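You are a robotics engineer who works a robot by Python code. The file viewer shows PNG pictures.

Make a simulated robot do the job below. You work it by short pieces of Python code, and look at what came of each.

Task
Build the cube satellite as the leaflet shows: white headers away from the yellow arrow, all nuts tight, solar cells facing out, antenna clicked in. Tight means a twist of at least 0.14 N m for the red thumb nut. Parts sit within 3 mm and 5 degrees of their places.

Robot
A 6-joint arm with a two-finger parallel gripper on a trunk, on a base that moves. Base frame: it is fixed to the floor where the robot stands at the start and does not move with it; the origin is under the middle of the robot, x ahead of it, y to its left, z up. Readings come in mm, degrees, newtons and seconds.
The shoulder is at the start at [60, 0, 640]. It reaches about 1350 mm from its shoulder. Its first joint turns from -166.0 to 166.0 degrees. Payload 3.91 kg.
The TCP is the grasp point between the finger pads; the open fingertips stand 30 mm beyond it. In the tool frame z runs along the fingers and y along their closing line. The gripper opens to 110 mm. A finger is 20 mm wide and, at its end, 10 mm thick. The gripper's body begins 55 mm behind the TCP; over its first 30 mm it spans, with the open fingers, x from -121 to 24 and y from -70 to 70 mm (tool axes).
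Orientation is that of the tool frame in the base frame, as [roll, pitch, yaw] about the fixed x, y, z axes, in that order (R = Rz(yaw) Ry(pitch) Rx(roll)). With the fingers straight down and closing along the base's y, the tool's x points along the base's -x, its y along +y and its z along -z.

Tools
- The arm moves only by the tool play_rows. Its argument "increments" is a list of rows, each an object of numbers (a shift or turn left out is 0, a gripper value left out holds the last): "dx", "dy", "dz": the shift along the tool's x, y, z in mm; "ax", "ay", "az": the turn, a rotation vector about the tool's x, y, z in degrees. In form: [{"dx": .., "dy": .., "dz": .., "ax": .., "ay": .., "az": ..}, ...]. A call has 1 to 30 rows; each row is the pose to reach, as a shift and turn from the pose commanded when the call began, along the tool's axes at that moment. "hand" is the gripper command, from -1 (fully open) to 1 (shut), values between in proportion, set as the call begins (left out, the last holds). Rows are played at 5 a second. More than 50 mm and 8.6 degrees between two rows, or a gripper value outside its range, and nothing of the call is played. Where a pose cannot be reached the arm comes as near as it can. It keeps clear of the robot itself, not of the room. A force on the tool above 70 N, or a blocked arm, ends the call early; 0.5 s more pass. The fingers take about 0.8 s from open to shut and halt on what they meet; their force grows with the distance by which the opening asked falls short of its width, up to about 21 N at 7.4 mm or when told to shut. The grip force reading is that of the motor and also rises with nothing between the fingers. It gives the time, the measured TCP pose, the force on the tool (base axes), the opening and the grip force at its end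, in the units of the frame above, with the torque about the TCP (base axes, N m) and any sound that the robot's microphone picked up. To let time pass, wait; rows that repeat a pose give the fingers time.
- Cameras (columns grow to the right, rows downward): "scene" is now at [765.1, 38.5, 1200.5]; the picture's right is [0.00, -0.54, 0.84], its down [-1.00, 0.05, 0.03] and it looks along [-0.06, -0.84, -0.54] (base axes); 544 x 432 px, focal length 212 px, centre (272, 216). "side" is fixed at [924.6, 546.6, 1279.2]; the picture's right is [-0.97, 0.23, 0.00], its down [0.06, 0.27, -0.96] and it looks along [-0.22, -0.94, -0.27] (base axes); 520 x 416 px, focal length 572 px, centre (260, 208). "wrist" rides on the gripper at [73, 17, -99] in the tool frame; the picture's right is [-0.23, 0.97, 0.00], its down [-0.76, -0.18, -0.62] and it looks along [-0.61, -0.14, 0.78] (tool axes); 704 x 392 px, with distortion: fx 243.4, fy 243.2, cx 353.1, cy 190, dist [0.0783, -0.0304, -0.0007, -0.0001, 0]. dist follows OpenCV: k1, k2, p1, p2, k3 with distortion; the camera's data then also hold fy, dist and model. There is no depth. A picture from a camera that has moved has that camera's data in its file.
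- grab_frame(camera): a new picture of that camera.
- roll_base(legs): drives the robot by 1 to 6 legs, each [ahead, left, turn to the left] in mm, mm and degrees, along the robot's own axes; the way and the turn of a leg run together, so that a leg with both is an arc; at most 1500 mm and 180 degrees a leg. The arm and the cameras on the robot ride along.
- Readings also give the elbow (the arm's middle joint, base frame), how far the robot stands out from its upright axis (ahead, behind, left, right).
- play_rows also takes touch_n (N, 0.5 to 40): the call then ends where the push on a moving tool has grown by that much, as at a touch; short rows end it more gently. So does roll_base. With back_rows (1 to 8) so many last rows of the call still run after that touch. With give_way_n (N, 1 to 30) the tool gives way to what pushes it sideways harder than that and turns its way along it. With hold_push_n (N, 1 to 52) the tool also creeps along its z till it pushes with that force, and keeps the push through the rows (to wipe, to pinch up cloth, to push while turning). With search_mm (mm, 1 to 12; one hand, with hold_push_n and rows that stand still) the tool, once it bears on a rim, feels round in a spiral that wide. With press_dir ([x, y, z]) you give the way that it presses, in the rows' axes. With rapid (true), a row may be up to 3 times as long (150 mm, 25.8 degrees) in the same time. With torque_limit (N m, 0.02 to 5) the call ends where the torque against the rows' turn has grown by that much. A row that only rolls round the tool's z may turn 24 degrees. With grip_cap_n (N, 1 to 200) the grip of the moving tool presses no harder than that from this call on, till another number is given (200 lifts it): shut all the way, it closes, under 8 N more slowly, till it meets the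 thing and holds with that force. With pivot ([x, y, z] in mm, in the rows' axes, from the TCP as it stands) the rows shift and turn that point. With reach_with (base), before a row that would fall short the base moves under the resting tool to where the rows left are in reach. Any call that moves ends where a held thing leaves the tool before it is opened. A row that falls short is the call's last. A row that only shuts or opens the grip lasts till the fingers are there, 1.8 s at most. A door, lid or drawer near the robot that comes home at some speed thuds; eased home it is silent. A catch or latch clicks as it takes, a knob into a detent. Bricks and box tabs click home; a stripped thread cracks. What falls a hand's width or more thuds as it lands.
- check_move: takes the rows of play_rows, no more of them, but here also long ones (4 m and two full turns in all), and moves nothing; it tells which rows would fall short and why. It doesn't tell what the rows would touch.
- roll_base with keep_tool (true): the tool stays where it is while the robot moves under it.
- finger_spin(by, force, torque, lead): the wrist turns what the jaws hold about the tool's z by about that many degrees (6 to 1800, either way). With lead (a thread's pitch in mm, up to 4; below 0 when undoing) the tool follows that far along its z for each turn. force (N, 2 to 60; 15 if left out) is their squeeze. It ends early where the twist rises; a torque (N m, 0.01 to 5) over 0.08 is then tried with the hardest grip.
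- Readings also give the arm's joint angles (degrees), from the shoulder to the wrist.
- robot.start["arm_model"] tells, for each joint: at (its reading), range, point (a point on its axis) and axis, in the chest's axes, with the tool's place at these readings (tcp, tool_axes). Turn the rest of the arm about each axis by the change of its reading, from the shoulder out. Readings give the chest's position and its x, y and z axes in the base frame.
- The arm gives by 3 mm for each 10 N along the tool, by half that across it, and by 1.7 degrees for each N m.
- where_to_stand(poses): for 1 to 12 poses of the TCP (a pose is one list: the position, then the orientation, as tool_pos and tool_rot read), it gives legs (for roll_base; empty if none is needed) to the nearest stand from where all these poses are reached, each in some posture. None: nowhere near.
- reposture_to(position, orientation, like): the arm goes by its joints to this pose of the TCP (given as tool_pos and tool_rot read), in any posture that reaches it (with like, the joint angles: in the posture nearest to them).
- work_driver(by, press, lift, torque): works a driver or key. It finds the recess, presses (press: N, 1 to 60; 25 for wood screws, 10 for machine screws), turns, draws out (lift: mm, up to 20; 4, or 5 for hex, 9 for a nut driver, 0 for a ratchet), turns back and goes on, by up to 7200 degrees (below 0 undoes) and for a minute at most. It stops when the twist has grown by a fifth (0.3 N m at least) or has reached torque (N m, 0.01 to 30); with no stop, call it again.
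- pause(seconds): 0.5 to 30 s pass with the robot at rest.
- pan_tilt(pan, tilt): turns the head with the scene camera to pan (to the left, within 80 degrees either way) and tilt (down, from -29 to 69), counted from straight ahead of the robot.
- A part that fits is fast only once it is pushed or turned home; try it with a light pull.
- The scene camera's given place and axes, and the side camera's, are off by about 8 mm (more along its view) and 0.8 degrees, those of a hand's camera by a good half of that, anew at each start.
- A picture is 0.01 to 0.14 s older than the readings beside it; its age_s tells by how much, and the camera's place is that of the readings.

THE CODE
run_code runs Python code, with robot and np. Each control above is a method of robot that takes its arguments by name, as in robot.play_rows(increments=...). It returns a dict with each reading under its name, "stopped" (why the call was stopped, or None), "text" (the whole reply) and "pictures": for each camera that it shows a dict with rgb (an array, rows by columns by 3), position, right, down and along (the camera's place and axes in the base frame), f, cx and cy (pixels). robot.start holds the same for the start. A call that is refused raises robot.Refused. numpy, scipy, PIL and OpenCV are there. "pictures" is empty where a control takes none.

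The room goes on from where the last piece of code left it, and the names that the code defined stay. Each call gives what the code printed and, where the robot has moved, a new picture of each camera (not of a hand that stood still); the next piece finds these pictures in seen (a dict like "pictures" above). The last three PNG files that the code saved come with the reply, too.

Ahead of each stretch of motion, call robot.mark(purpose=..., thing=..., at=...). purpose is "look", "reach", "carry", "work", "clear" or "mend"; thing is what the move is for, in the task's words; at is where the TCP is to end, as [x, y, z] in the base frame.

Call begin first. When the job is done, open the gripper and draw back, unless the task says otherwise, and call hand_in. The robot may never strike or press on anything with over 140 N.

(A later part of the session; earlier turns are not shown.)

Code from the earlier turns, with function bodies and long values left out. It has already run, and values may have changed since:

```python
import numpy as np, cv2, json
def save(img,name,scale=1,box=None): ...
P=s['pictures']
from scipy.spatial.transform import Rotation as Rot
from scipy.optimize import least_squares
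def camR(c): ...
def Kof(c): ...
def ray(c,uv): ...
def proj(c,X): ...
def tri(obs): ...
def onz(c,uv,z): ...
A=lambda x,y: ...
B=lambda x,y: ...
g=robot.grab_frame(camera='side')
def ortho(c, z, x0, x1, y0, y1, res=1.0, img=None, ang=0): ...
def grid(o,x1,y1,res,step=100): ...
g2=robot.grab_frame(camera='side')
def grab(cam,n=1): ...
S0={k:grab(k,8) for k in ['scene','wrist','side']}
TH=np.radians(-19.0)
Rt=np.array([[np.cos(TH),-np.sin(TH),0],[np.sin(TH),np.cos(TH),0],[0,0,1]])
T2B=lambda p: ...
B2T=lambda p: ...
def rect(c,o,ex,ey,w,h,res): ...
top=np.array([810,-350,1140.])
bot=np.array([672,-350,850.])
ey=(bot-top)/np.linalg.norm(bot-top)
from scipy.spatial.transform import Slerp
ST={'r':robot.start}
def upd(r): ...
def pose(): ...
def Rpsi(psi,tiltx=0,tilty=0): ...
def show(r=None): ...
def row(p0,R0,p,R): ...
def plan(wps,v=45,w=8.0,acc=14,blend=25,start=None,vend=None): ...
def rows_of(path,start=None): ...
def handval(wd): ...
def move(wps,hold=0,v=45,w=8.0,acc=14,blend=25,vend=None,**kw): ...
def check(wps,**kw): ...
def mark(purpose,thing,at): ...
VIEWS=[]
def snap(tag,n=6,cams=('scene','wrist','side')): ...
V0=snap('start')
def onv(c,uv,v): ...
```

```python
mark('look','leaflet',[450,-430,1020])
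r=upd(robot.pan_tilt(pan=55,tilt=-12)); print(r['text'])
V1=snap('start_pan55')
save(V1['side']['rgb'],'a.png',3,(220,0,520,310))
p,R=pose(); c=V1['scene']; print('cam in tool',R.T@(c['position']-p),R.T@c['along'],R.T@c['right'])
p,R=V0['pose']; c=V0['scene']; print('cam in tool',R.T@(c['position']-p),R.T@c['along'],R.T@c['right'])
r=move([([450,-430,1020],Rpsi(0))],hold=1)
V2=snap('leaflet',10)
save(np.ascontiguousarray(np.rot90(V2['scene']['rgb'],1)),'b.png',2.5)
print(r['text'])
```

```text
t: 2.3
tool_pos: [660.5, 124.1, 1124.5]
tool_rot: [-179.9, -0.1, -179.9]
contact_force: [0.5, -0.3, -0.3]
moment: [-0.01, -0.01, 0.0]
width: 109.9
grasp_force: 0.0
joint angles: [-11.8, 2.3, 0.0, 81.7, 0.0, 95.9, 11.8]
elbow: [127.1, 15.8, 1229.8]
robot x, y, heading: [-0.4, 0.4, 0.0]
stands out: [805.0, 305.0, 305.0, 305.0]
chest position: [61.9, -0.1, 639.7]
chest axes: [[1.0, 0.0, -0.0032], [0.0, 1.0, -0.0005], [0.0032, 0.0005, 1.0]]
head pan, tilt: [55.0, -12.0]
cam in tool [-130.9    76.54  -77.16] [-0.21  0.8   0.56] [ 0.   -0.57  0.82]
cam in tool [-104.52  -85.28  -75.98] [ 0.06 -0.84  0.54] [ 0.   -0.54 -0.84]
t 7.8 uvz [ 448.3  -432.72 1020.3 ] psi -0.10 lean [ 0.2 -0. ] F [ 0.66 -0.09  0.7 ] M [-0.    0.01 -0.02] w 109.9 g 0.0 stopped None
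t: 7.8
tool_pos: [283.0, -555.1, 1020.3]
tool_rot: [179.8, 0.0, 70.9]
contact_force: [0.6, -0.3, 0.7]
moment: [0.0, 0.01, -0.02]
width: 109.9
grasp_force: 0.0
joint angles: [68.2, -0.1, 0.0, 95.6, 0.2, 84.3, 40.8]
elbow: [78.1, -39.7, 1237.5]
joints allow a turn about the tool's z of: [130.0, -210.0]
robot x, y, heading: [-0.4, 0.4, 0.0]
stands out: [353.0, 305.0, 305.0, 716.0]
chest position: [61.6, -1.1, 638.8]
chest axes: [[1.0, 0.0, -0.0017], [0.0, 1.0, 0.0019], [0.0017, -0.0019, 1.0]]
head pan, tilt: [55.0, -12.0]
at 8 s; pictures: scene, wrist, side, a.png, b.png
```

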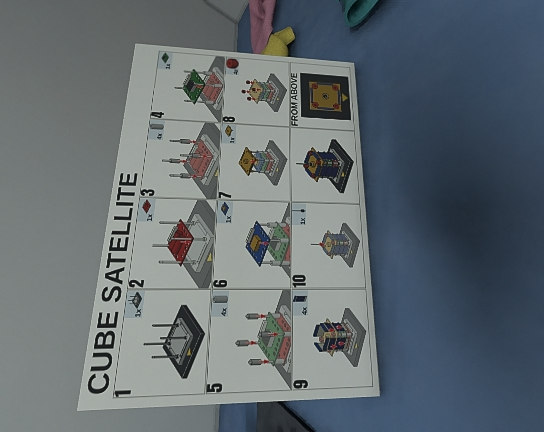

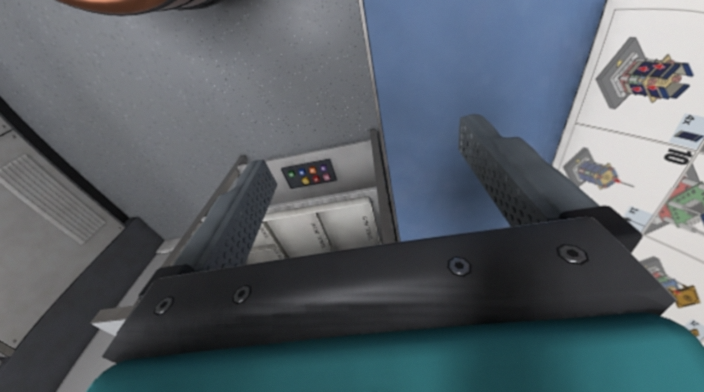

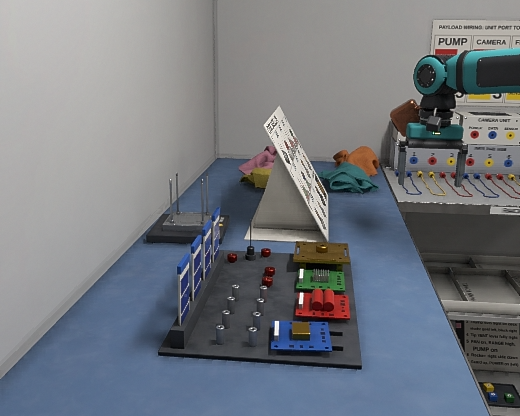

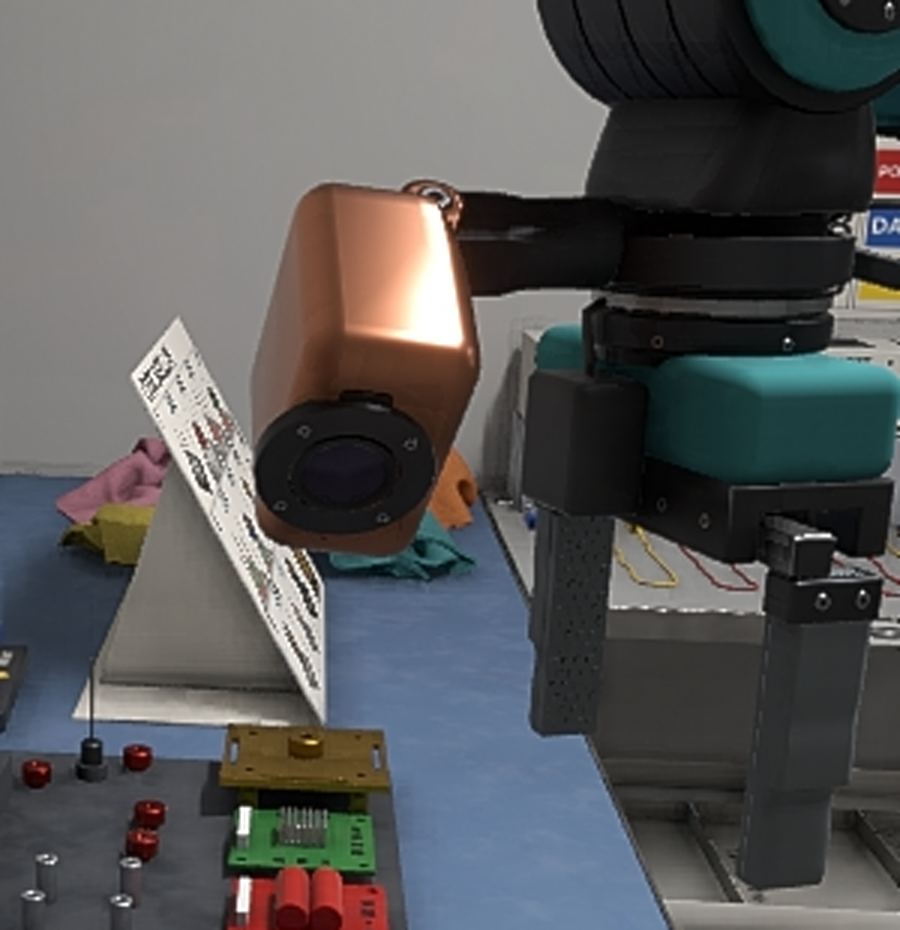

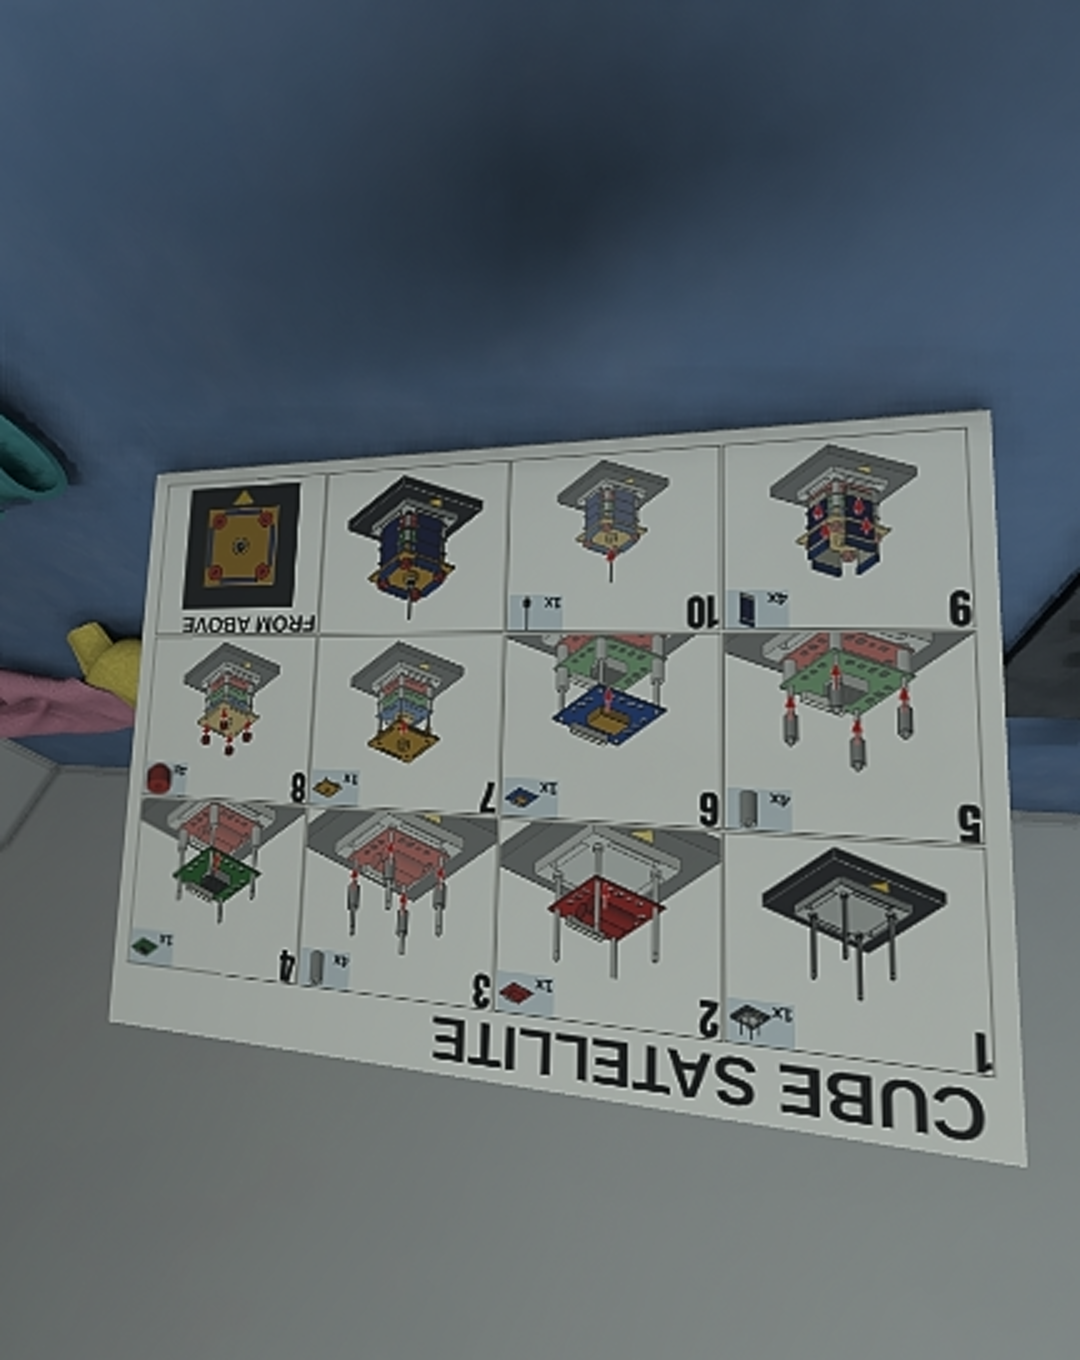

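```python
c=V2['scene']
cor=np.array([A(1026,1165),A(110,1020),A(158,475),A(990,410)],np.float32)
W,H=1800,1400
Hm=cv2.getPerspectiveTransform(cor,np.array([[0,0],[W,0],[W,H],[0,H]],np.float32))
L=cv2.warpPerspective(c['f32'],Hm,(W,H),flags=cv2.INTER_LANCZOS4)
L=np.clip(L*1.45,0,255).astype(np.uint8)
save(L,'a.png',0.8)
save(L,'b.png',1.3,(880,500,1800,1400))
save(L,'c.png',1.3,(0,500,920,1400))
for n,(a,b,c2) in {'top near':((611,437),(575,138),(1026,1165)),'top far':((652,408),(638,64),(110,1020)),'bot near':((696,641),(833,603),(990,410)),'bot far':((705,551),(832,420),(158,475))}.items():
    X,e=tri([(P['scene'],A(*a)),(P['side'],B(*b)),(V2['scene'],A(*c2))]); print(n,B2T(X),e)
```

```text
top near [ 819.1  -424.45 1109.81] [array([2.5, 1.8]), array([-2.2,  1.3]), array([ 5.9, -0.6])]
top far [ 812.63 -840.35 1108.68] [array([2. , 1.5]), array([-1.5,  0.7]), array([5.7, 4. ])]
bot near [ 671.58 -419.01  849.99] [array([0.9, 0.8]), array([-2.4,  0.8]), array([3.6, 2.1])]
bot far [ 667.54 -850.05  844.99] [array([0.9, 1. ]), array([-2.1,  0.8]), array([2.4, 0.2])]
at 8 s; pictures: a.png, b.png, c.png
```

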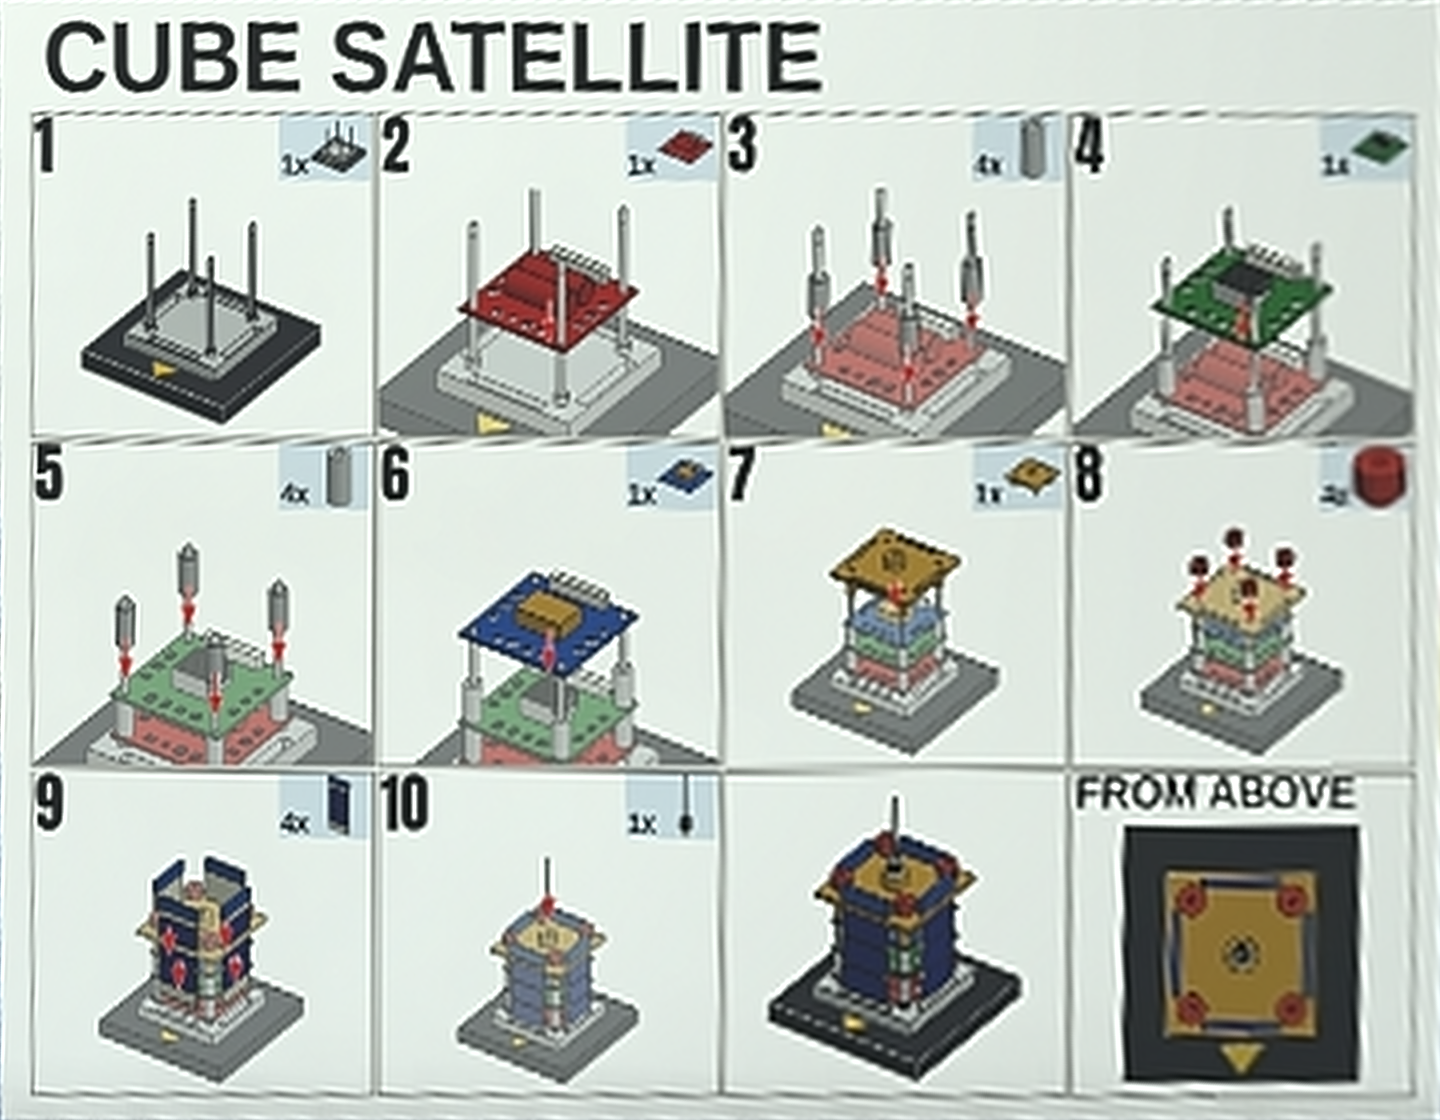

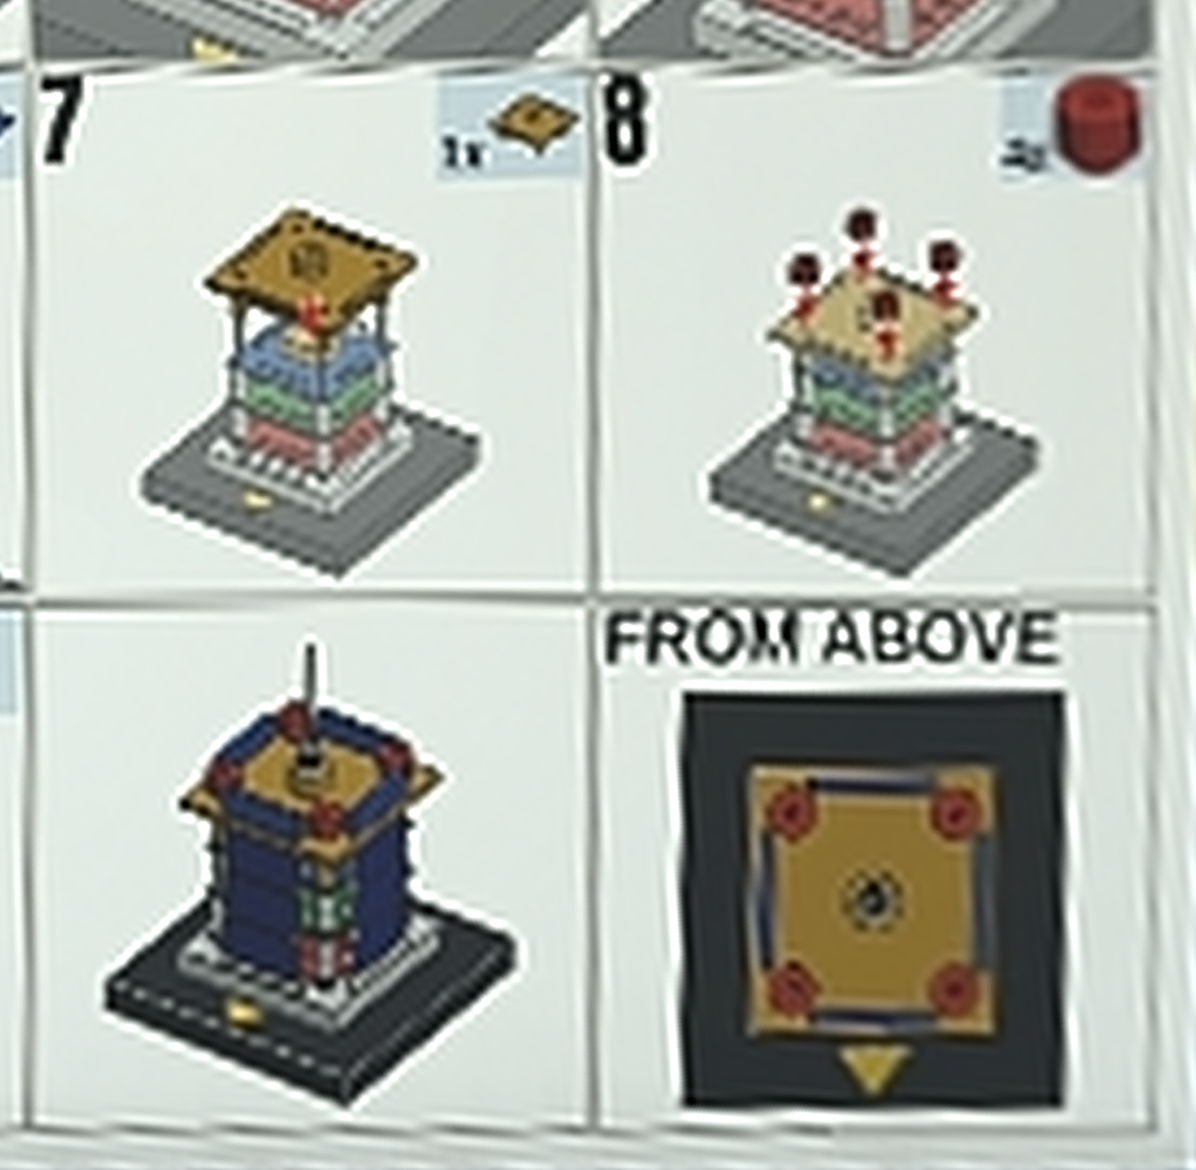

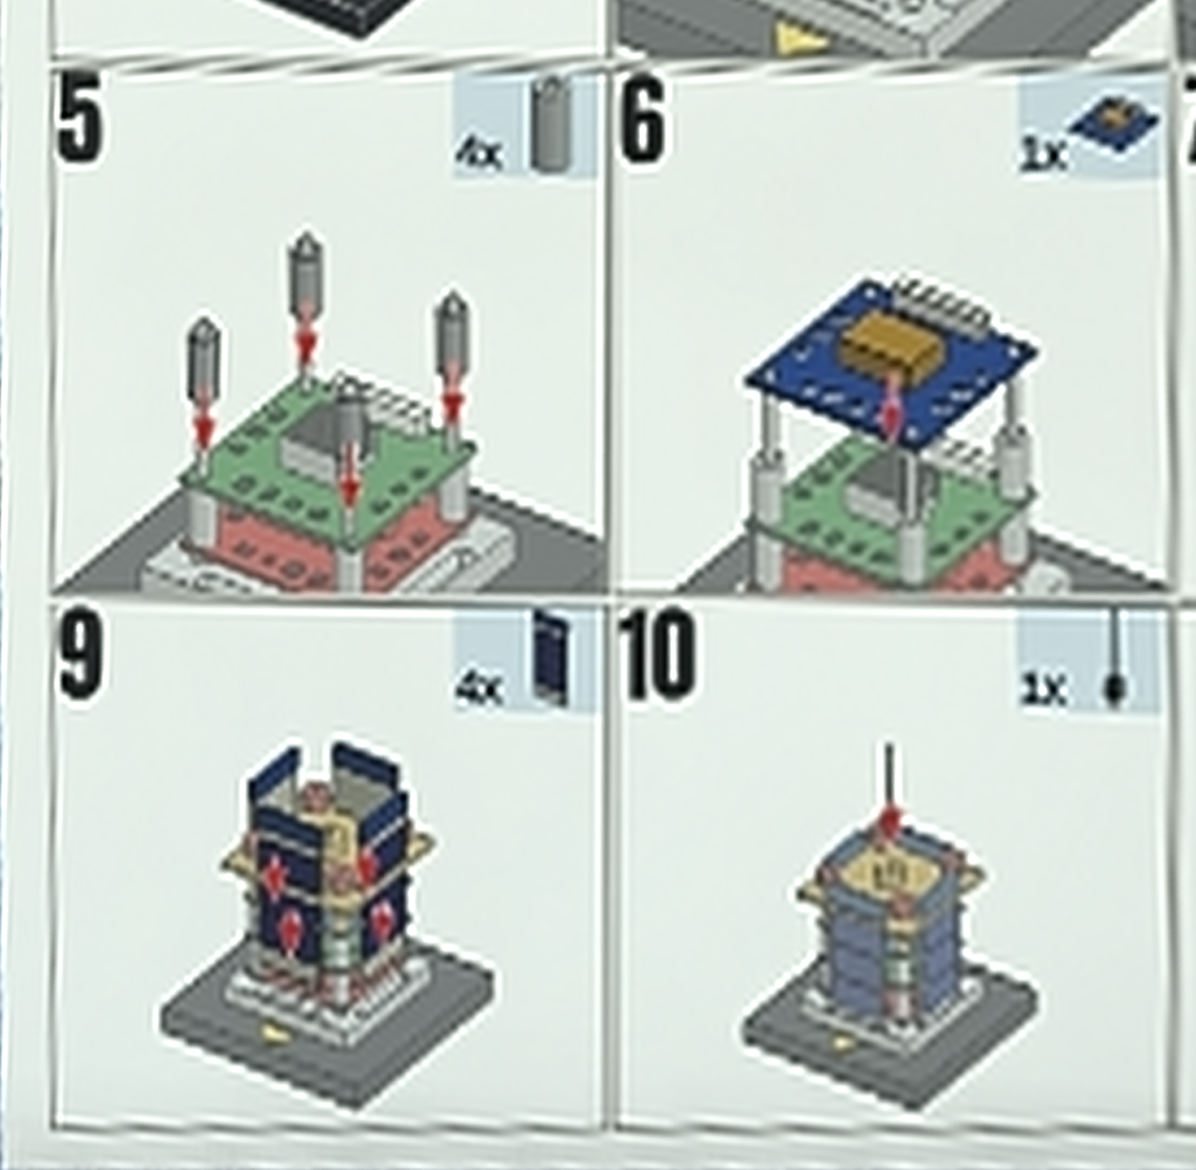

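```python
mark('reach','red board',[535,-65,1070])
r=move([([535,-65,1070],Rpsi(0))],hold=1)
V3=snap('front_tray',10)
save(np.ascontiguousarray(np.rot90(V3['scene']['rgb'],-1)),'a.png',2.5)
save(V3['wrist']['rgb'],'b.png',2)
```

```text
t 10.9 uvz [ 535.16  -62.05 1069.  ] psi 0.00 lean [-0.1  0.1] F [ 0.48 -0.47  0.5 ] M [-0.02  0.    0.03] w 109.9 g 0.0 stopped None
at 11 s; pictures: scene, wrist, side, a.png, b.png
```

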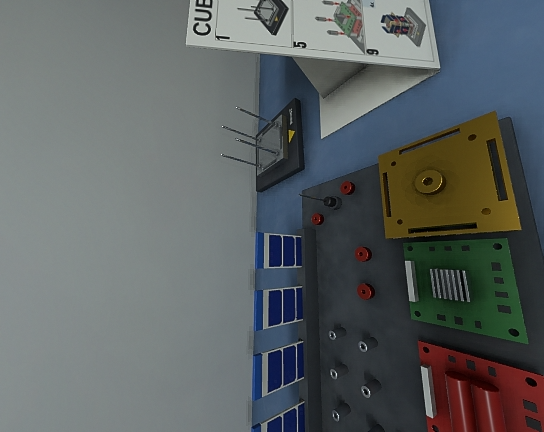

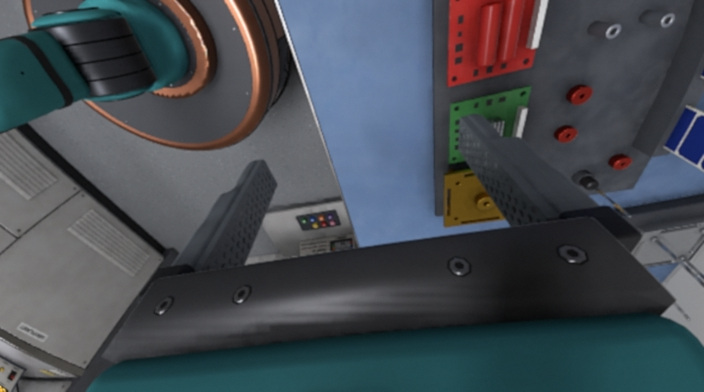

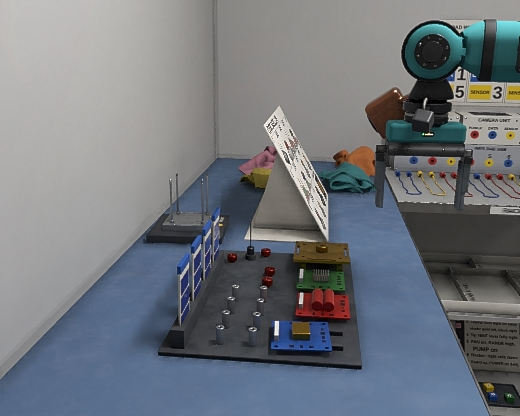

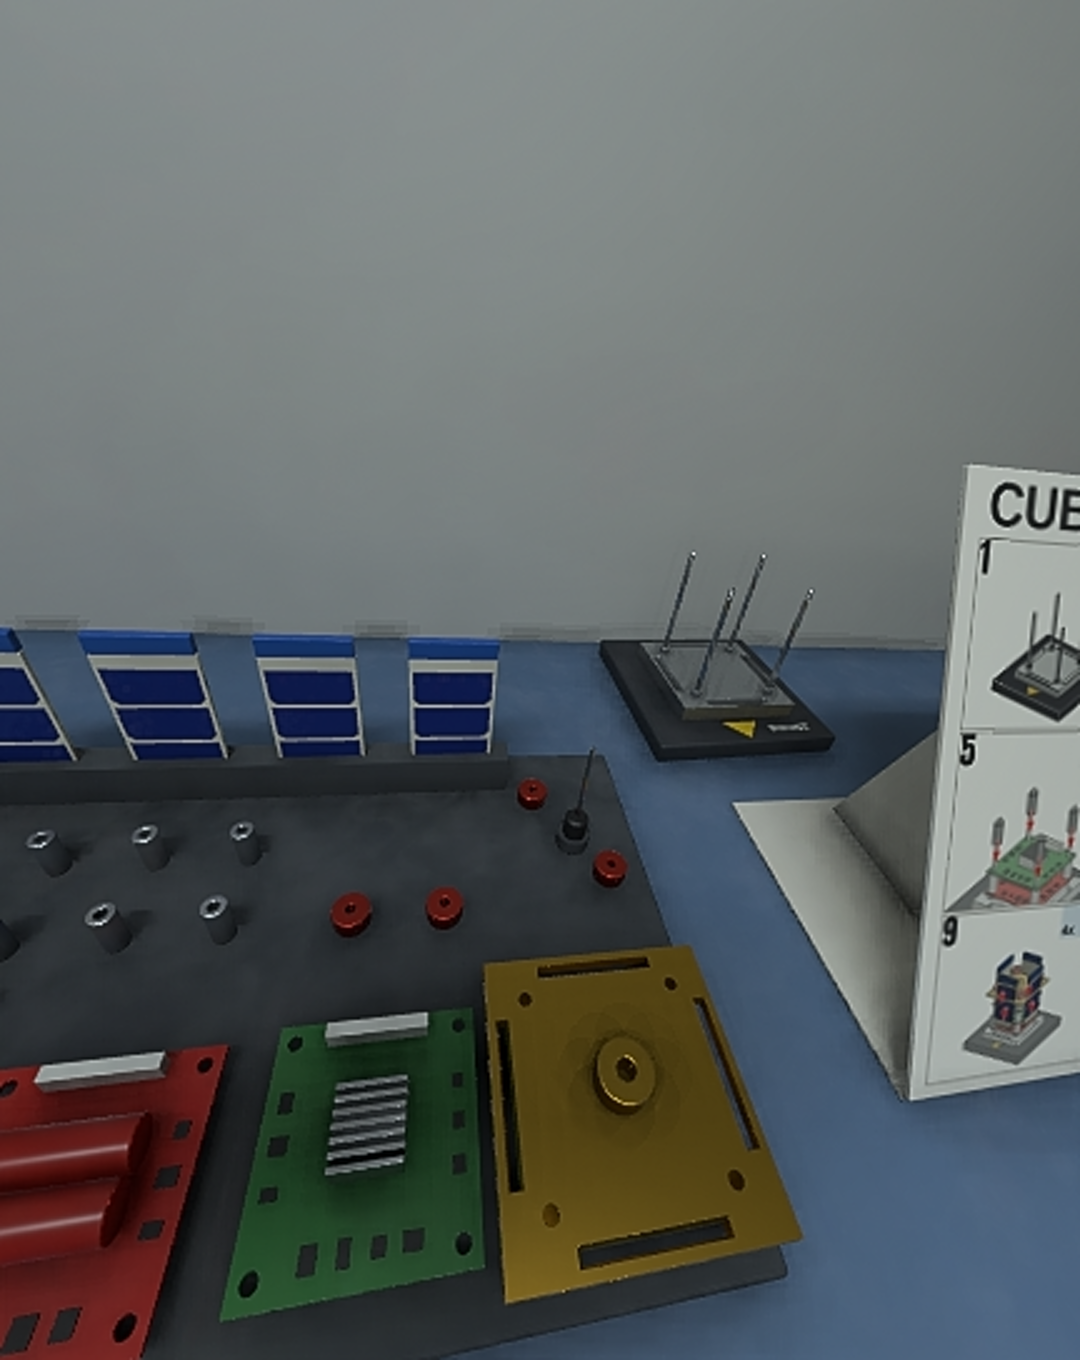

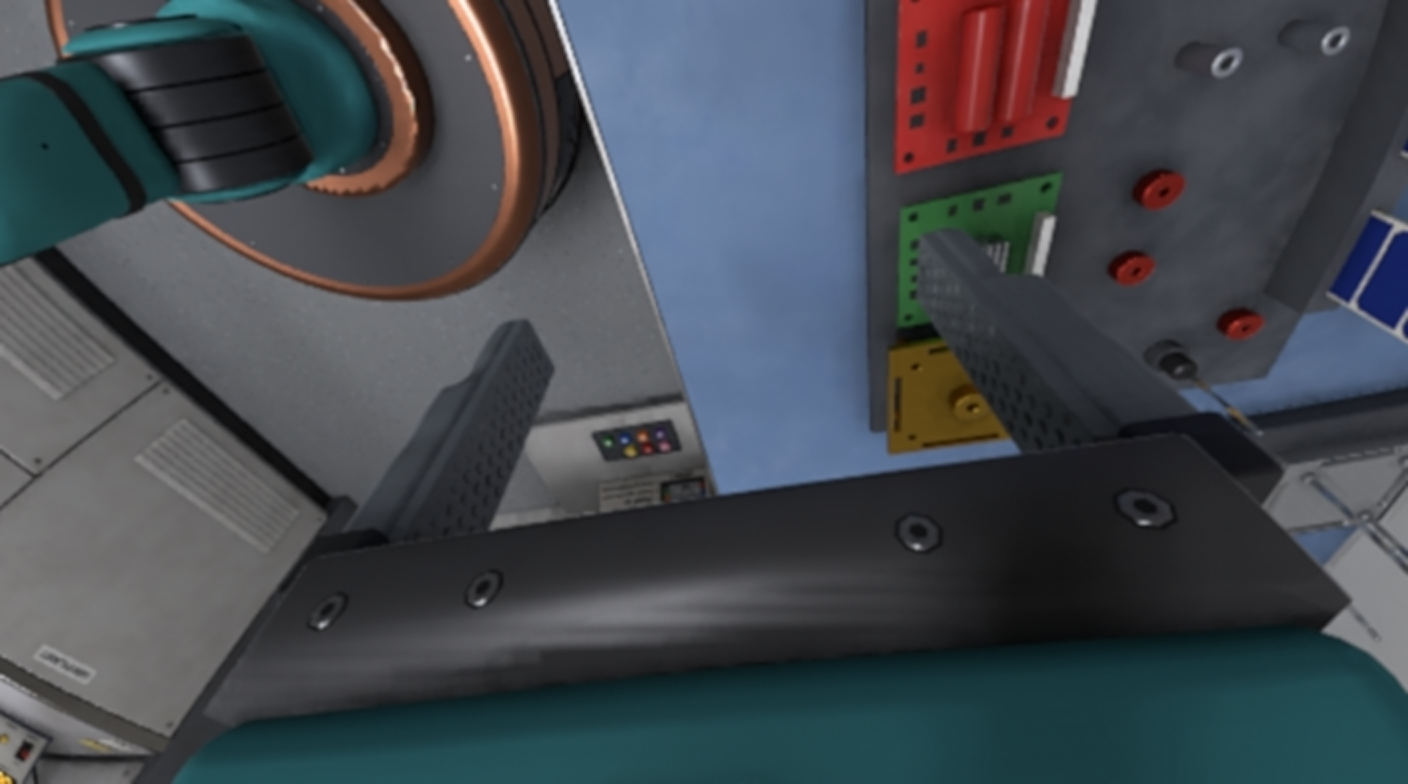

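```python
A2=lambda x,y:((y+.5)/2.5-.5,431-((x+.5)/2.5-.5))
W2=lambda x,y:((x+.5)/2-.5,(y+.5)/2-.5)
OBS=[]
def add(V,cam,f,d):
    for k,xy in d.items(): OBS.append((V,cam,k,np.array(f(*xy))))
add(V3,'scene',A2,dict(rBR=(205,1064),rFR=(125,1327),rBL=(8,1088),gBL=(295,1043),gBR=(458,1025),gFL=(248,1283),gFR=(463,1243),tBL=(525,999),tBR=(670,984),tFL=(551,1215),tFR=(736,1179),boss=(626,1069),nD=(350,909),nC=(444,903),nA=(531,790),nB=(609,864),sb2=(42,839),sb3=(145,833),sb4=(242,829),sf3=(102,914),sf4=(213,906),rodBL=(693,553),rodBR=(763,556),rodFL=(731,590),rodFR=(811,590),ant=(594,748),ltn=(968,464),lbn=(910,1100),jBL=(600,641),jFL=(657,746),jFR=(834,738)))
add(V3,'wrist',W2,dict(rFR=(908,157),rBR=(1053,123),gFL=(908,217),gBL=(1046,187),gFR=(908,317),tFL=(915,367),boss=(970,404),nD=(1163,191),nC=(1135,270),nA=(1243,324),sf4=(1226,62),sb4=(1335,39),ant=(1259,431)))
add(V0,'scene',A,dict(bBL=(549,947),bBR=(568,861),bFL=(657,972),bFR=(661,880),rBL=(615,836),rFL=(709,858),rFR=(709,796),sb1=(443,876),sf1=(507,896),sb2=(470,826),sf2=(527,843),sb3=(492,784),sf3=(546,798),sb4=(513,748),sf4=(561,760),nA=(532,664),nB=(589,658),nC=(586,703),nD=(576,730),boss=(683,668),rodBL=(457,526),rodBR=(473,509),rodFR=(519,513),rodFL=(506,528),ltn=(611,437),ltf=(652,408),lbn=(696,641),lbf=(705,551),ant=(567,612),c1=(731,1043),c2=(319,909),jBL=(418,604)))
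add(V0,'side',B,dict(bBL=(624,1025),bFL=(828,1030),rBL=(721,893),rFL=(900,897),sb1=(400,948),sf1=(531,957),sb2=(423,888),sf2=(546,895),sb3=(443,834),sf3=(561,840),sb4=(461,787),sf4=(574,791),nA=(448,662),nB=(583,642),nC=(599,717),nD=(590,757),boss=(808,627),rodBL=(202,357),rodBR=(227,334),rodFL=(329,358),rodFR=(349,338),ltn=(575,138),ltf=(638,64),lbn=(833,603),lbf=(832,420),ant=(524,516),c1=(965,1100),c2=(155,1045),jBL=(107,580)))
add(V2,'scene',A,dict(ltn=(1026,1165),ltf=(110,1020),lbf=(158,475),lbn=(990,410)))
save(V0['wrist']['rgb'],'a.png',5,(0,50,230,270))
CAL={k:np.zeros(6) for k in ['scene','wrist','side']}
def cam(V,k,cal=None):
    c=dict(V[k]); x=(cal or CAL)[k]; R=camR(c)
    c['position']=np.array(c['position'])+R@x[:3]; R=R@Rot.from_rotvec(x[3:6],degrees=True).as_matrix()
    R=Rot.from_matrix(R).as_matrix()
    c['right'],c['down'],c['along']=R.T; return c
def BA():
    names=sorted({o[2] for o in OBS}); names=[n for n in names if sum(o[2]==n for o in OBS)>1]
    X0=np.array([tri([(cam(V,k),uv) for V,k,m,uv in OBS if m==n])[0] for n in names])
    ks=list(CAL)
    def res(x):
        cal={k:x[6*i:6*i+6] for i,k in enumerate(ks)}; X=x[18:].reshape(-1,3); out=[]; cc={}
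        for V,k,m,uv in OBS:
            if m in names:
                key=(id(V),k)
                if key not in cc: cc[key]=cam(V,k,cal)
                out+=list((proj(cc[key],X[names.index(m)])-uv)/0.4)
        for k,s in zip(ks,[1,.55,1]): out+=list(cal[k][:3]/(6*s))+list(cal[k][3:]/(0.6*s))
        return np.array(out)
    s=least_squares(res,np.r_[np.concatenate([CAL[k] for k in ks]),X0.ravel()],loss='soft_l1')
    for i,k in enumerate(ks): CAL[k]=s.x[6*i:6*i+6]
    print('rms px',np.sqrt(np.mean(res(s.x)[:-18]**2))*0.4,CAL)
    return {n:B2T(x) for n,x in zip(names,s.x[18:].reshape(-1,3))}
PT=BA()
for k,v in PT.items(): print(k,v)
```

```text
rms px 0.3496507713552907 {'scene': array([ 3.2 ,  3.21, -6.82, -0.52,  0.25, -0.13]), 'wrist': array([-0.96, -2.76,  4.78, -0.28, -0.15,  0.11]), 'side': array([-0.97,  0.05,  2.  ,  0.07,  0.12, -0.46])}
ant [ 825.28 -280.75  941.36]
bBL [745.    87.83 867.18]
bFL [673.26  83.43 867.41]
boss [ 680.68 -266.95  894.28]
c1 [625.88 107.37 857.12]
c2 [912.04 103.15 856.84]
gBL [ 717.54 -127.96  867.74]
gFL [ 645.31 -127.06  867.75]
gFR [ 644.34 -198.97  867.88]
jBL [1068.25 -363.42  870.3 ]
lbf [ 658.98 -833.7   855.78]
lbn [ 663.12 -415.51  855.97]
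ltf [ 807.49 -834.72 1113.53]
ltn [ 813.75 -417.28 1114.14]
nA [ 859.85 -256.7   870.27]
nB [ 795.53 -296.57  870.24]
nC [ 778.41 -194.78  870.58]
nD [ 778.66 -144.62  871.07]
rBL [714.6  -20.49 867.3 ]
rBR [713.61 -92.93 868.88]
rFL [643.59 -16.12 872.  ]
rFR [641.46 -91.8  867.41]
rodBL [1023.27 -415.2   987.41]
rodBR [1026.88 -486.83  986.42]
rodFL [ 950.26 -416.09  987.66]
rodFR [ 953.55 -488.76  987.78]
sb1 [829.23  68.18 882.22]
sb2 [828.35  19.49 882.47]
sb3 [828.36 -30.15 882.62]
sb4 [827.87 -80.19 882.29]
sf1 [780.59  69.91 882.4 ]
sf2 [780.32  23.09 884.17]
sf3 [779.84 -29.92 882.25]
sf4 [779.21 -79.65 882.63]
tFL [ 644.01 -229.21  886.7 ]
at 11 s; pictures: a.png
```

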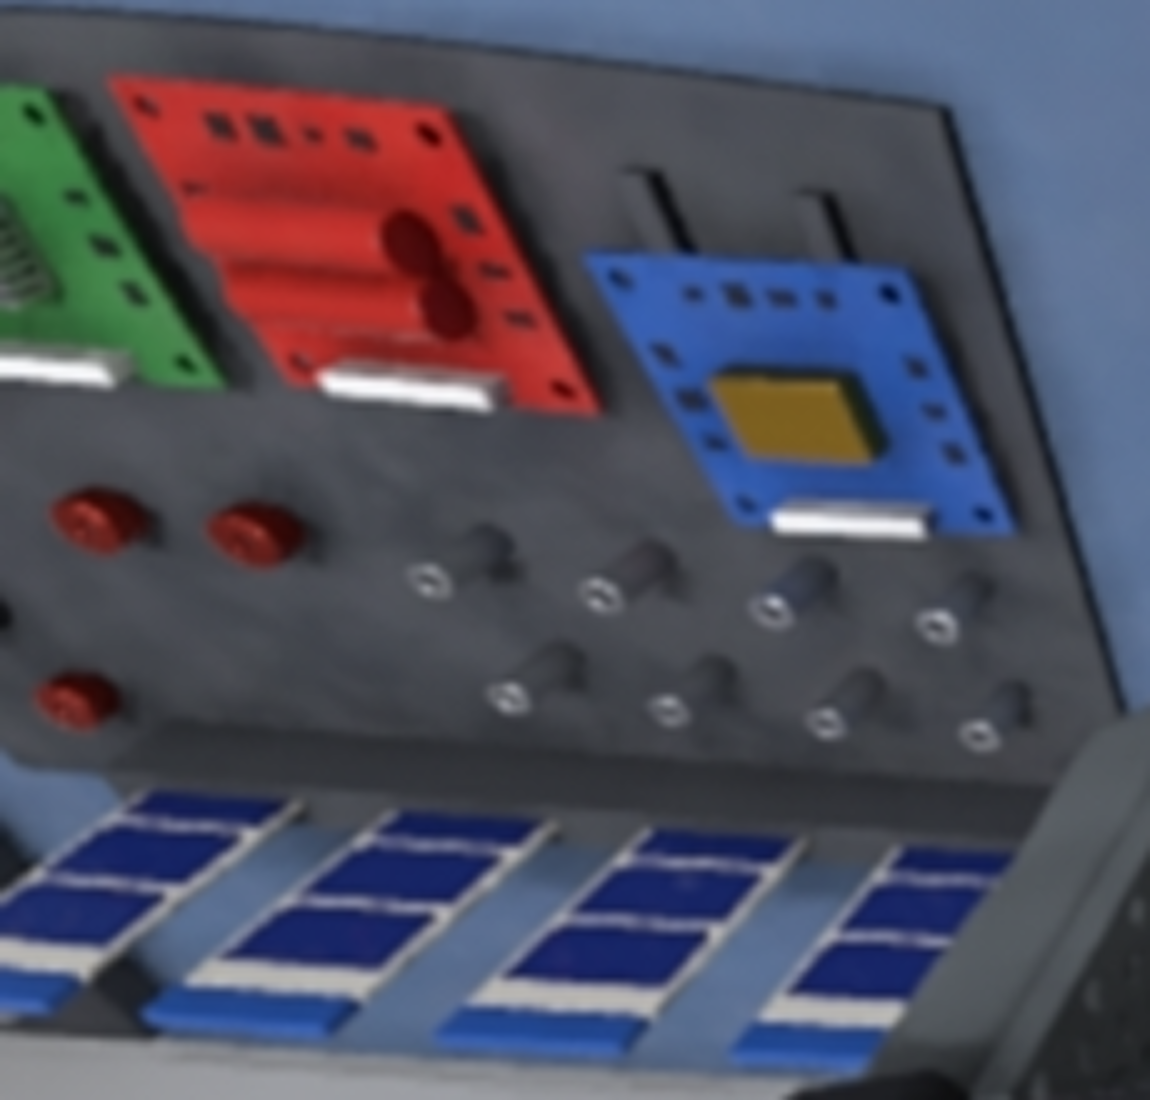

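```python
W5=lambda x,y:((x+.5)/5-.5,50+(y+.5)/5-.5)
add(V0,'wrist',W5,dict(rFR=(146,105),rFL=(429,133),rBL=(562,388),rBR=(298,362),gFL=(35,112),gBL=(183,364),bFR=(621,277),bFL=(890,293),bBL=(983,514),bBR=(746,504),sf4=(430,580),sf3=(602,595),sf2=(772,610),sf1=(937,626),sb4=(508,697),sb3=(669,711),sb2=(826,722),sb1=(980,735),nD=(248,539),nC=(88,524),nA=(68,705),c1=(946,106)))
PT=BA()
print({k:PT[k] for k in ['rodBL','rodBR','rodFL','rodFR','ltn','rBL','rBR','rFL','rFR','c1','boss']})
AM=robot.start['arm_model']
JI=[0,1,3,4,5,6]
def fk(q):
    R=np.eye(3);t=np.zeros(3);pts=[]
    for j in range(7):
        p=np.array(AM['point'][j]); pts.append(R@p+t)
        if j==2: continue
        a=np.array(AM['axis'][j]); a=a/np.linalg.norm(a)
        Rj=Rot.from_rotvec(a*(q[j]-AM['at'][j]),degrees=True).as_matrix()
        t=t+R@(p-Rj@p); R=R@Rj
    return R@np.array(AM['tcp'])+t,R@np.array(AM['tool_axes']).T,np.array(pts)
def ik(p_uvz,R,sh,head=19.):
    # sh: chest position in table frame, head: heading rel. table
    Rc=Rot.from_euler('z',head,degrees=True).as_matrix()@Rot.from_euler('y',0.25,degrees=True).as_matrix()
    pc=Rc.T@(np.array(p_uvz)-sh); Rl=Rc.T@Rt.T@R
    def f(x):
        q=np.zeros(7);q[JI]=x; a,b,_=fk(q); return np.r_[a-pc,Rot.from_matrix(b.T@Rl).as_rotvec(degrees=True)*3]
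    j1=-np.degrees(np.arctan2(pc[1],pc[0])); y=Rl[:,1]; j7=-j1+90-np.degrees(np.arctan2(y[1],y[0])); j7=(j7+180)%360-180
    s=least_squares(f,[j1,25,70,0,85,j7],bounds=([-164,-84,2,-164,-115,-200],[164,118,147,164,115,200]))
    q=np.zeros(7);q[JI]=s.x; _,_,pts=fk(q)
    return q,pts@Rc.T+sh,np.linalg.norm(s.fun)
def segdist(a,b,c,d):
    s=np.linspace(0,1,200)[:,None]; X=a+s*(b-a); e=d-c; t=np.clip((X-c)@e/(e@e),0,1)[:,None]
    return np.linalg.norm(X-c-t*e,axis=1).min()
def clear(p,R,sh,head=19.):
    q,pts,e=ik(p,R,np.array(sh,float),head)
    lt=PT['ltn']
    dl=min(segdist(pts[4],pts[5],lt,PT['ltf']),segdist(pts[4],pts[5],lt,PT['lbn']))
    d=pts[2]-pts[1]; d/=np.linalg.norm(d)
    dt=segdist(pts[1],pts[1]+d*595,np.array([483,280,853.]),np.array([483,-800,853.]))
    return 'leaf %4.0f table %4.0f j4 %4.0f j7 %4.0f err %.1f'%(dl,dt,q[3],q[6],e)
print(ST['r']['joint angles'],ik(B2T(pose()[0]),pose()[1],B2T(ST['r']['chest position']))[0])
# radii of the links seen in pictures
def raydist(c,uv,a,b):
    o=B2T(c['position']); return segdist(a,b,o,o+B2T(ray(c,uv))*2500)
q,pts,e=ik(B2T(pose()[0]),pose()[1],B2T(ST['r']['chest position']))
d=pts[2]-pts[1]; d/=np.linalg.norm(d)
print('upper arm',[raydist(cam(V3,'wrist'),uv,pts[1],pts[1]+d*595) for uv in [(20,35),(20,125),(60,108),(2,40),(2,130)]])
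print('forearm',[raydist(cam(V3,'side'),uv,pts[4],pts[5]) for uv in [(515,21),(515,82),(480,22),(480,80)]])
q2,pts2,e=ik(B2T(V2['pose'][0]),V2['pose'][1],B2T(ST['r']['chest position']))
print('forearm',[raydist(cam(V2,'side'),uv,pts2[4],pts2[5]) for uv in [(515,49),(515,92),(480,50),(480,94)]])
for sh in [(204,-300,640),(204,-200,640),(204,-100,640),(204,0,640),(204,60,640),(204,120,640)]:
    print(sh)
    for n,p,R in [('red low',(988,-452,918),Rpsi(0)),('red high',(988,-452,1030),Rpsi(0)),('blue low',(988,-452,973),Rpsi(0)),('spFR low',(953,-481,938),Rpsi(0,0,-20)),('spBR high',(1026,-481,1035),Rpsi(0,0,-20)),('nutFR',(953,-489,1005),Rpsi(0)),('nutBR',(1026,-488,1025),Rpsi(0)),('panelB high',(1040,-452,1110),Rpsi(0)),('panelR low',(988,-503,1005),Rpsi(0))]:
        print('   %-12s'%n,clear(p,R,sh))
```

```text
rms px 0.3624131764143374 {'scene': array([ 3.96,  5.21, -9.69, -0.52,  0.17, -0.23]), 'wrist': array([-2.65, -0.66,  3.1 , -0.19, -0.17, -0.32]), 'side': array([ 3.04, -0.72, -1.31,  0.07,  0.05, -0.43])}
{'rodBL': array([1020.53, -411.98,  989.31]), 'rodBR': array([1024.24, -483.55,  988.15]), 'rodFL': array([ 947.57, -412.89,  989.47]), 'rodFR': array([ 950.95, -485.48,  989.51]), 'ltn': array([ 811.39, -414.38, 1115.23]), 'rBL': array([711.65, -19.14, 869.17]), 'rBR': array([710.98, -91.12, 870.55]), 'rFL': array([639.86, -17.54, 871.  ]), 'rFR': array([638.94, -90.36, 870.04]), 'c1': array([622.31, 108.1 , 857.14]), 'boss': array([ 678.35, -264.34,  896.54])}
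[28.7, -10.7, 0.0, 100.8, 0.1, 89.9, 80.3] [ 28.62 -10.42   0.   100.73   0.09  89.73  80.38]
upper arm [np.float64(49.61186911239589), np.float64(59.109955957181164), np.float64(57.45166999955424), np.float64(49.58475946800396), np.float64(55.953034047192865)]
forearm [np.float64(40.71050276380572), np.float64(41.58358190954291), np.float64(39.84338935241756), np.float64(39.54726776178063)]
forearm [np.float64(35.911233078764134), np.float64(41.283231497286394), np.float64(40.48330457191158), np.float64(42.88131759038095)]
(204, -300, 640)
   red low      leaf   41 table  189 j4   80 j7   79 err 0.0
   red high     leaf  116 table  189 j4   68 j7   79 err 0.0
   blue low     leaf   78 table  190 j4   74 j7   79 err 0.0
   spFR low     leaf   49 table  209 j4   85 j7   86 err 0.0
   spBR high    leaf  110 table  170 j4   64 j7   82 err 0.0
   nutFR        leaf  102 table  205 j4   75 j7   76 err 0.0
   nutBR        leaf  102 table  163 j4   61 j7   77 err 0.0
   panelB high  leaf  135 table  141 j4   46 j7   80 err 0.0
   panelR low   leaf   98 table  185 j4   69 j7   76 err 0.0
(204, -200, 640)
   red low      leaf   41 table  179 j4   76 j7   72 err 0.0
   red high     leaf  113 table  177 j4   64 j7   72 err 0.0
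   blue low     leaf   76 table  180 j4   71 j7   72 err 0.0
   spFR low     leaf   58 table  201 j4   82 j7   79 err 0.0
   spBR high    leaf  115 table  160 j4   60 j7   75 err 0.0
   nutFR        leaf   99 table  193 j4   70 j7   69 err 0.0
   nutBR        leaf   94 table  148 j4   55 j7   71 err 0.0
   panelB high  leaf  127 table  124 j4   39 j7   73 err 0.0
   panelR low   leaf   92 table  171 j4   64 j7   69 err 0.0
(204, -100, 640)
   red low      leaf   48 table  164 j4   70 j7   66 err 0.0
   red high     leaf  111 table  160 j4   57 j7   66 err 0.0
   blue low     leaf   77 table  164 j4   64 j7   66 err 0.0
   spFR low     leaf   68 table  189 j4   77 j7   72 err 0.0
   spBR high    leaf  122 table  144 j4   54 j7   69 err 0.0
   nutFR        leaf   92 table  175 j4   63 j7   63 err 0.0
   nutBR        leaf   83 table  125 j4   46 j7   65 err 0.0
   panelB high  leaf  110 table   87 j4   26 j7   67 err 0.0
   panelR low   leaf   82 table  151 j4   56 j7   63 err 0.0
(204, 0, 640)
   red low      leaf   59 table  143 j4   62 j7   60 err 0.0
   red high     leaf  107 table  133 j4   47 j7   60 err 0.0
   blue low     leaf   79 table  141 j4   55 j7   60 err 0.0
   spFR low     leaf   77 table  172 j4   70 j7   65 err 0.0
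   spBR high    leaf  127 table  118 j4   44 j7   62 err 0.0
   nutFR        leaf   83 table  150 j4   53 j7   57 err 0.0
   nutBR        leaf   68 table   82 j4   31 j7   59 err 0.0
   panelB high  leaf  105 table   51 j4   13 j7   62 err 16.3
   panelR low   leaf   67 table  120 j4   44 j7   57 err 0.0
(204, 60, 640)
   red low      leaf   66 table  127 j4   55 j7   57 err 0.0
   red high     leaf  102 table  109 j4   37 j7   57 err 0.0
   blue low     leaf   80 table  122 j4   48 j7   57 err 0.0
   spFR low     leaf   82 table  159 j4   65 j7   61 err 0.0
   spBR high    leaf  128 table   93 j4   35 j7   58 err 0.0
   nutFR        leaf   75 table  129 j4   45 j7   54 err 0.0
   nutBR        leaf   58 table   21 j4    9 j7   56 err 5.2
   panelB high  leaf  115 table   43 j4    9 j7   59 err 32.8
   panelR low   leaf   55 table   89 j4   32 j7   54 err 0.0
(204, 120, 640)
   red low      leaf   73 table  106 j4   46 j7   54 err 0.0
   red high     leaf   90 table   61 j4   20 j7   54 err 0.0
   blue low     leaf   81 table   95 j4   37 j7   54 err 0.0
   spFR low     leaf   87 table  143 j4   58 j7   57 err 0.0
   spBR high    leaf  124 table   39 j4   16 j7   52 err 0.0
   nutFR        leaf   63 table   96 j4   32 j7   51 err 0.0
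   nutBR        leaf   70 table   23 j4    9 j7   54 err 25.5
   panelB high  leaf  129 table   46 j4    9 j7   56 err 50.9
   panelR low   leaf   41 table   23 j4    9 j7   52 err 6.2
at 11 s; pictures: none, as the robot has not moved
```

```python
mark('reach','red board',[680,-38,1069])
r=upd(robot.roll_base(legs=[[145,-24,0]])); print(r['text']); show()
V4=snap('over_red_pan55',10)
r=upd(robot.pan_tilt(pan=0,tilt=24)); show(); print(r['head pan, tilt'])
V5=snap('over_red',10)
p,R=pose(); c=V5['scene']; print('cam in tool',R.T@(c['position']-p),R.T@c['along'],R.T@c['right'])
save(np.ascontiguousarray(np.rot90(V4['scene']['rgb'],-1)),'a.png',2.5)
save(V5['scene']['rgb'],'b.png',2.5)
save(V5['wrist']['rgb'],'c.png',2)
```

```text
t: 12.6
tool_pos: [629.1, -255.9, 1068.4]
tool_rot: [-179.9, -0.1, 71.0]
contact_force: [-0.9, -1.0, 0.8]
moment: [0.01, 0.05, -0.03]
width: 109.9
grasp_force: 0.0
joint angles: [28.7, -10.7, 0.0, 100.8, 0.1, 89.9, 80.3]
elbow: [148.8, 8.5, 1230.6]
robot x, y, heading: [144.6, -24.4, -0.2]
stands out: [556.0, 305.0, 305.0, 395.0]
chest position: [204.6, -25.5, 640.0]
chest axes: [[1.0, 0.0001, -0.0021], [-0.0001, 1.0, 0.0006], [0.0021, -0.0006, 1.0]]
head pan, tilt: [55.0, -12.0]
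t 12.6 uvz [ 678.14  -37.14 1068.4 ] psi 0.00 lean [-0.1  0.1] F [-0.53 -1.24  0.8 ] M [-0.01  0.05 -0.03] w 109.9 g 0.0 stopped None
t 14.2 uvz [ 677.82  -37.15 1068.6 ] psi 0.00 lean [-0.1  0.1] F [-0.54  0.34 -0.7 ] M [-0.04 -0.01 -0.02] w 109.9 g 0.0 stopped None
[0.0, 23.9]
cam in tool [-67.44  -0.08 -28.72] [ 0.41 -0.    0.91] [ 0. -1. -0.]
at 14 s; pictures: scene, wrist, side, a.png, b.png, c.png
```

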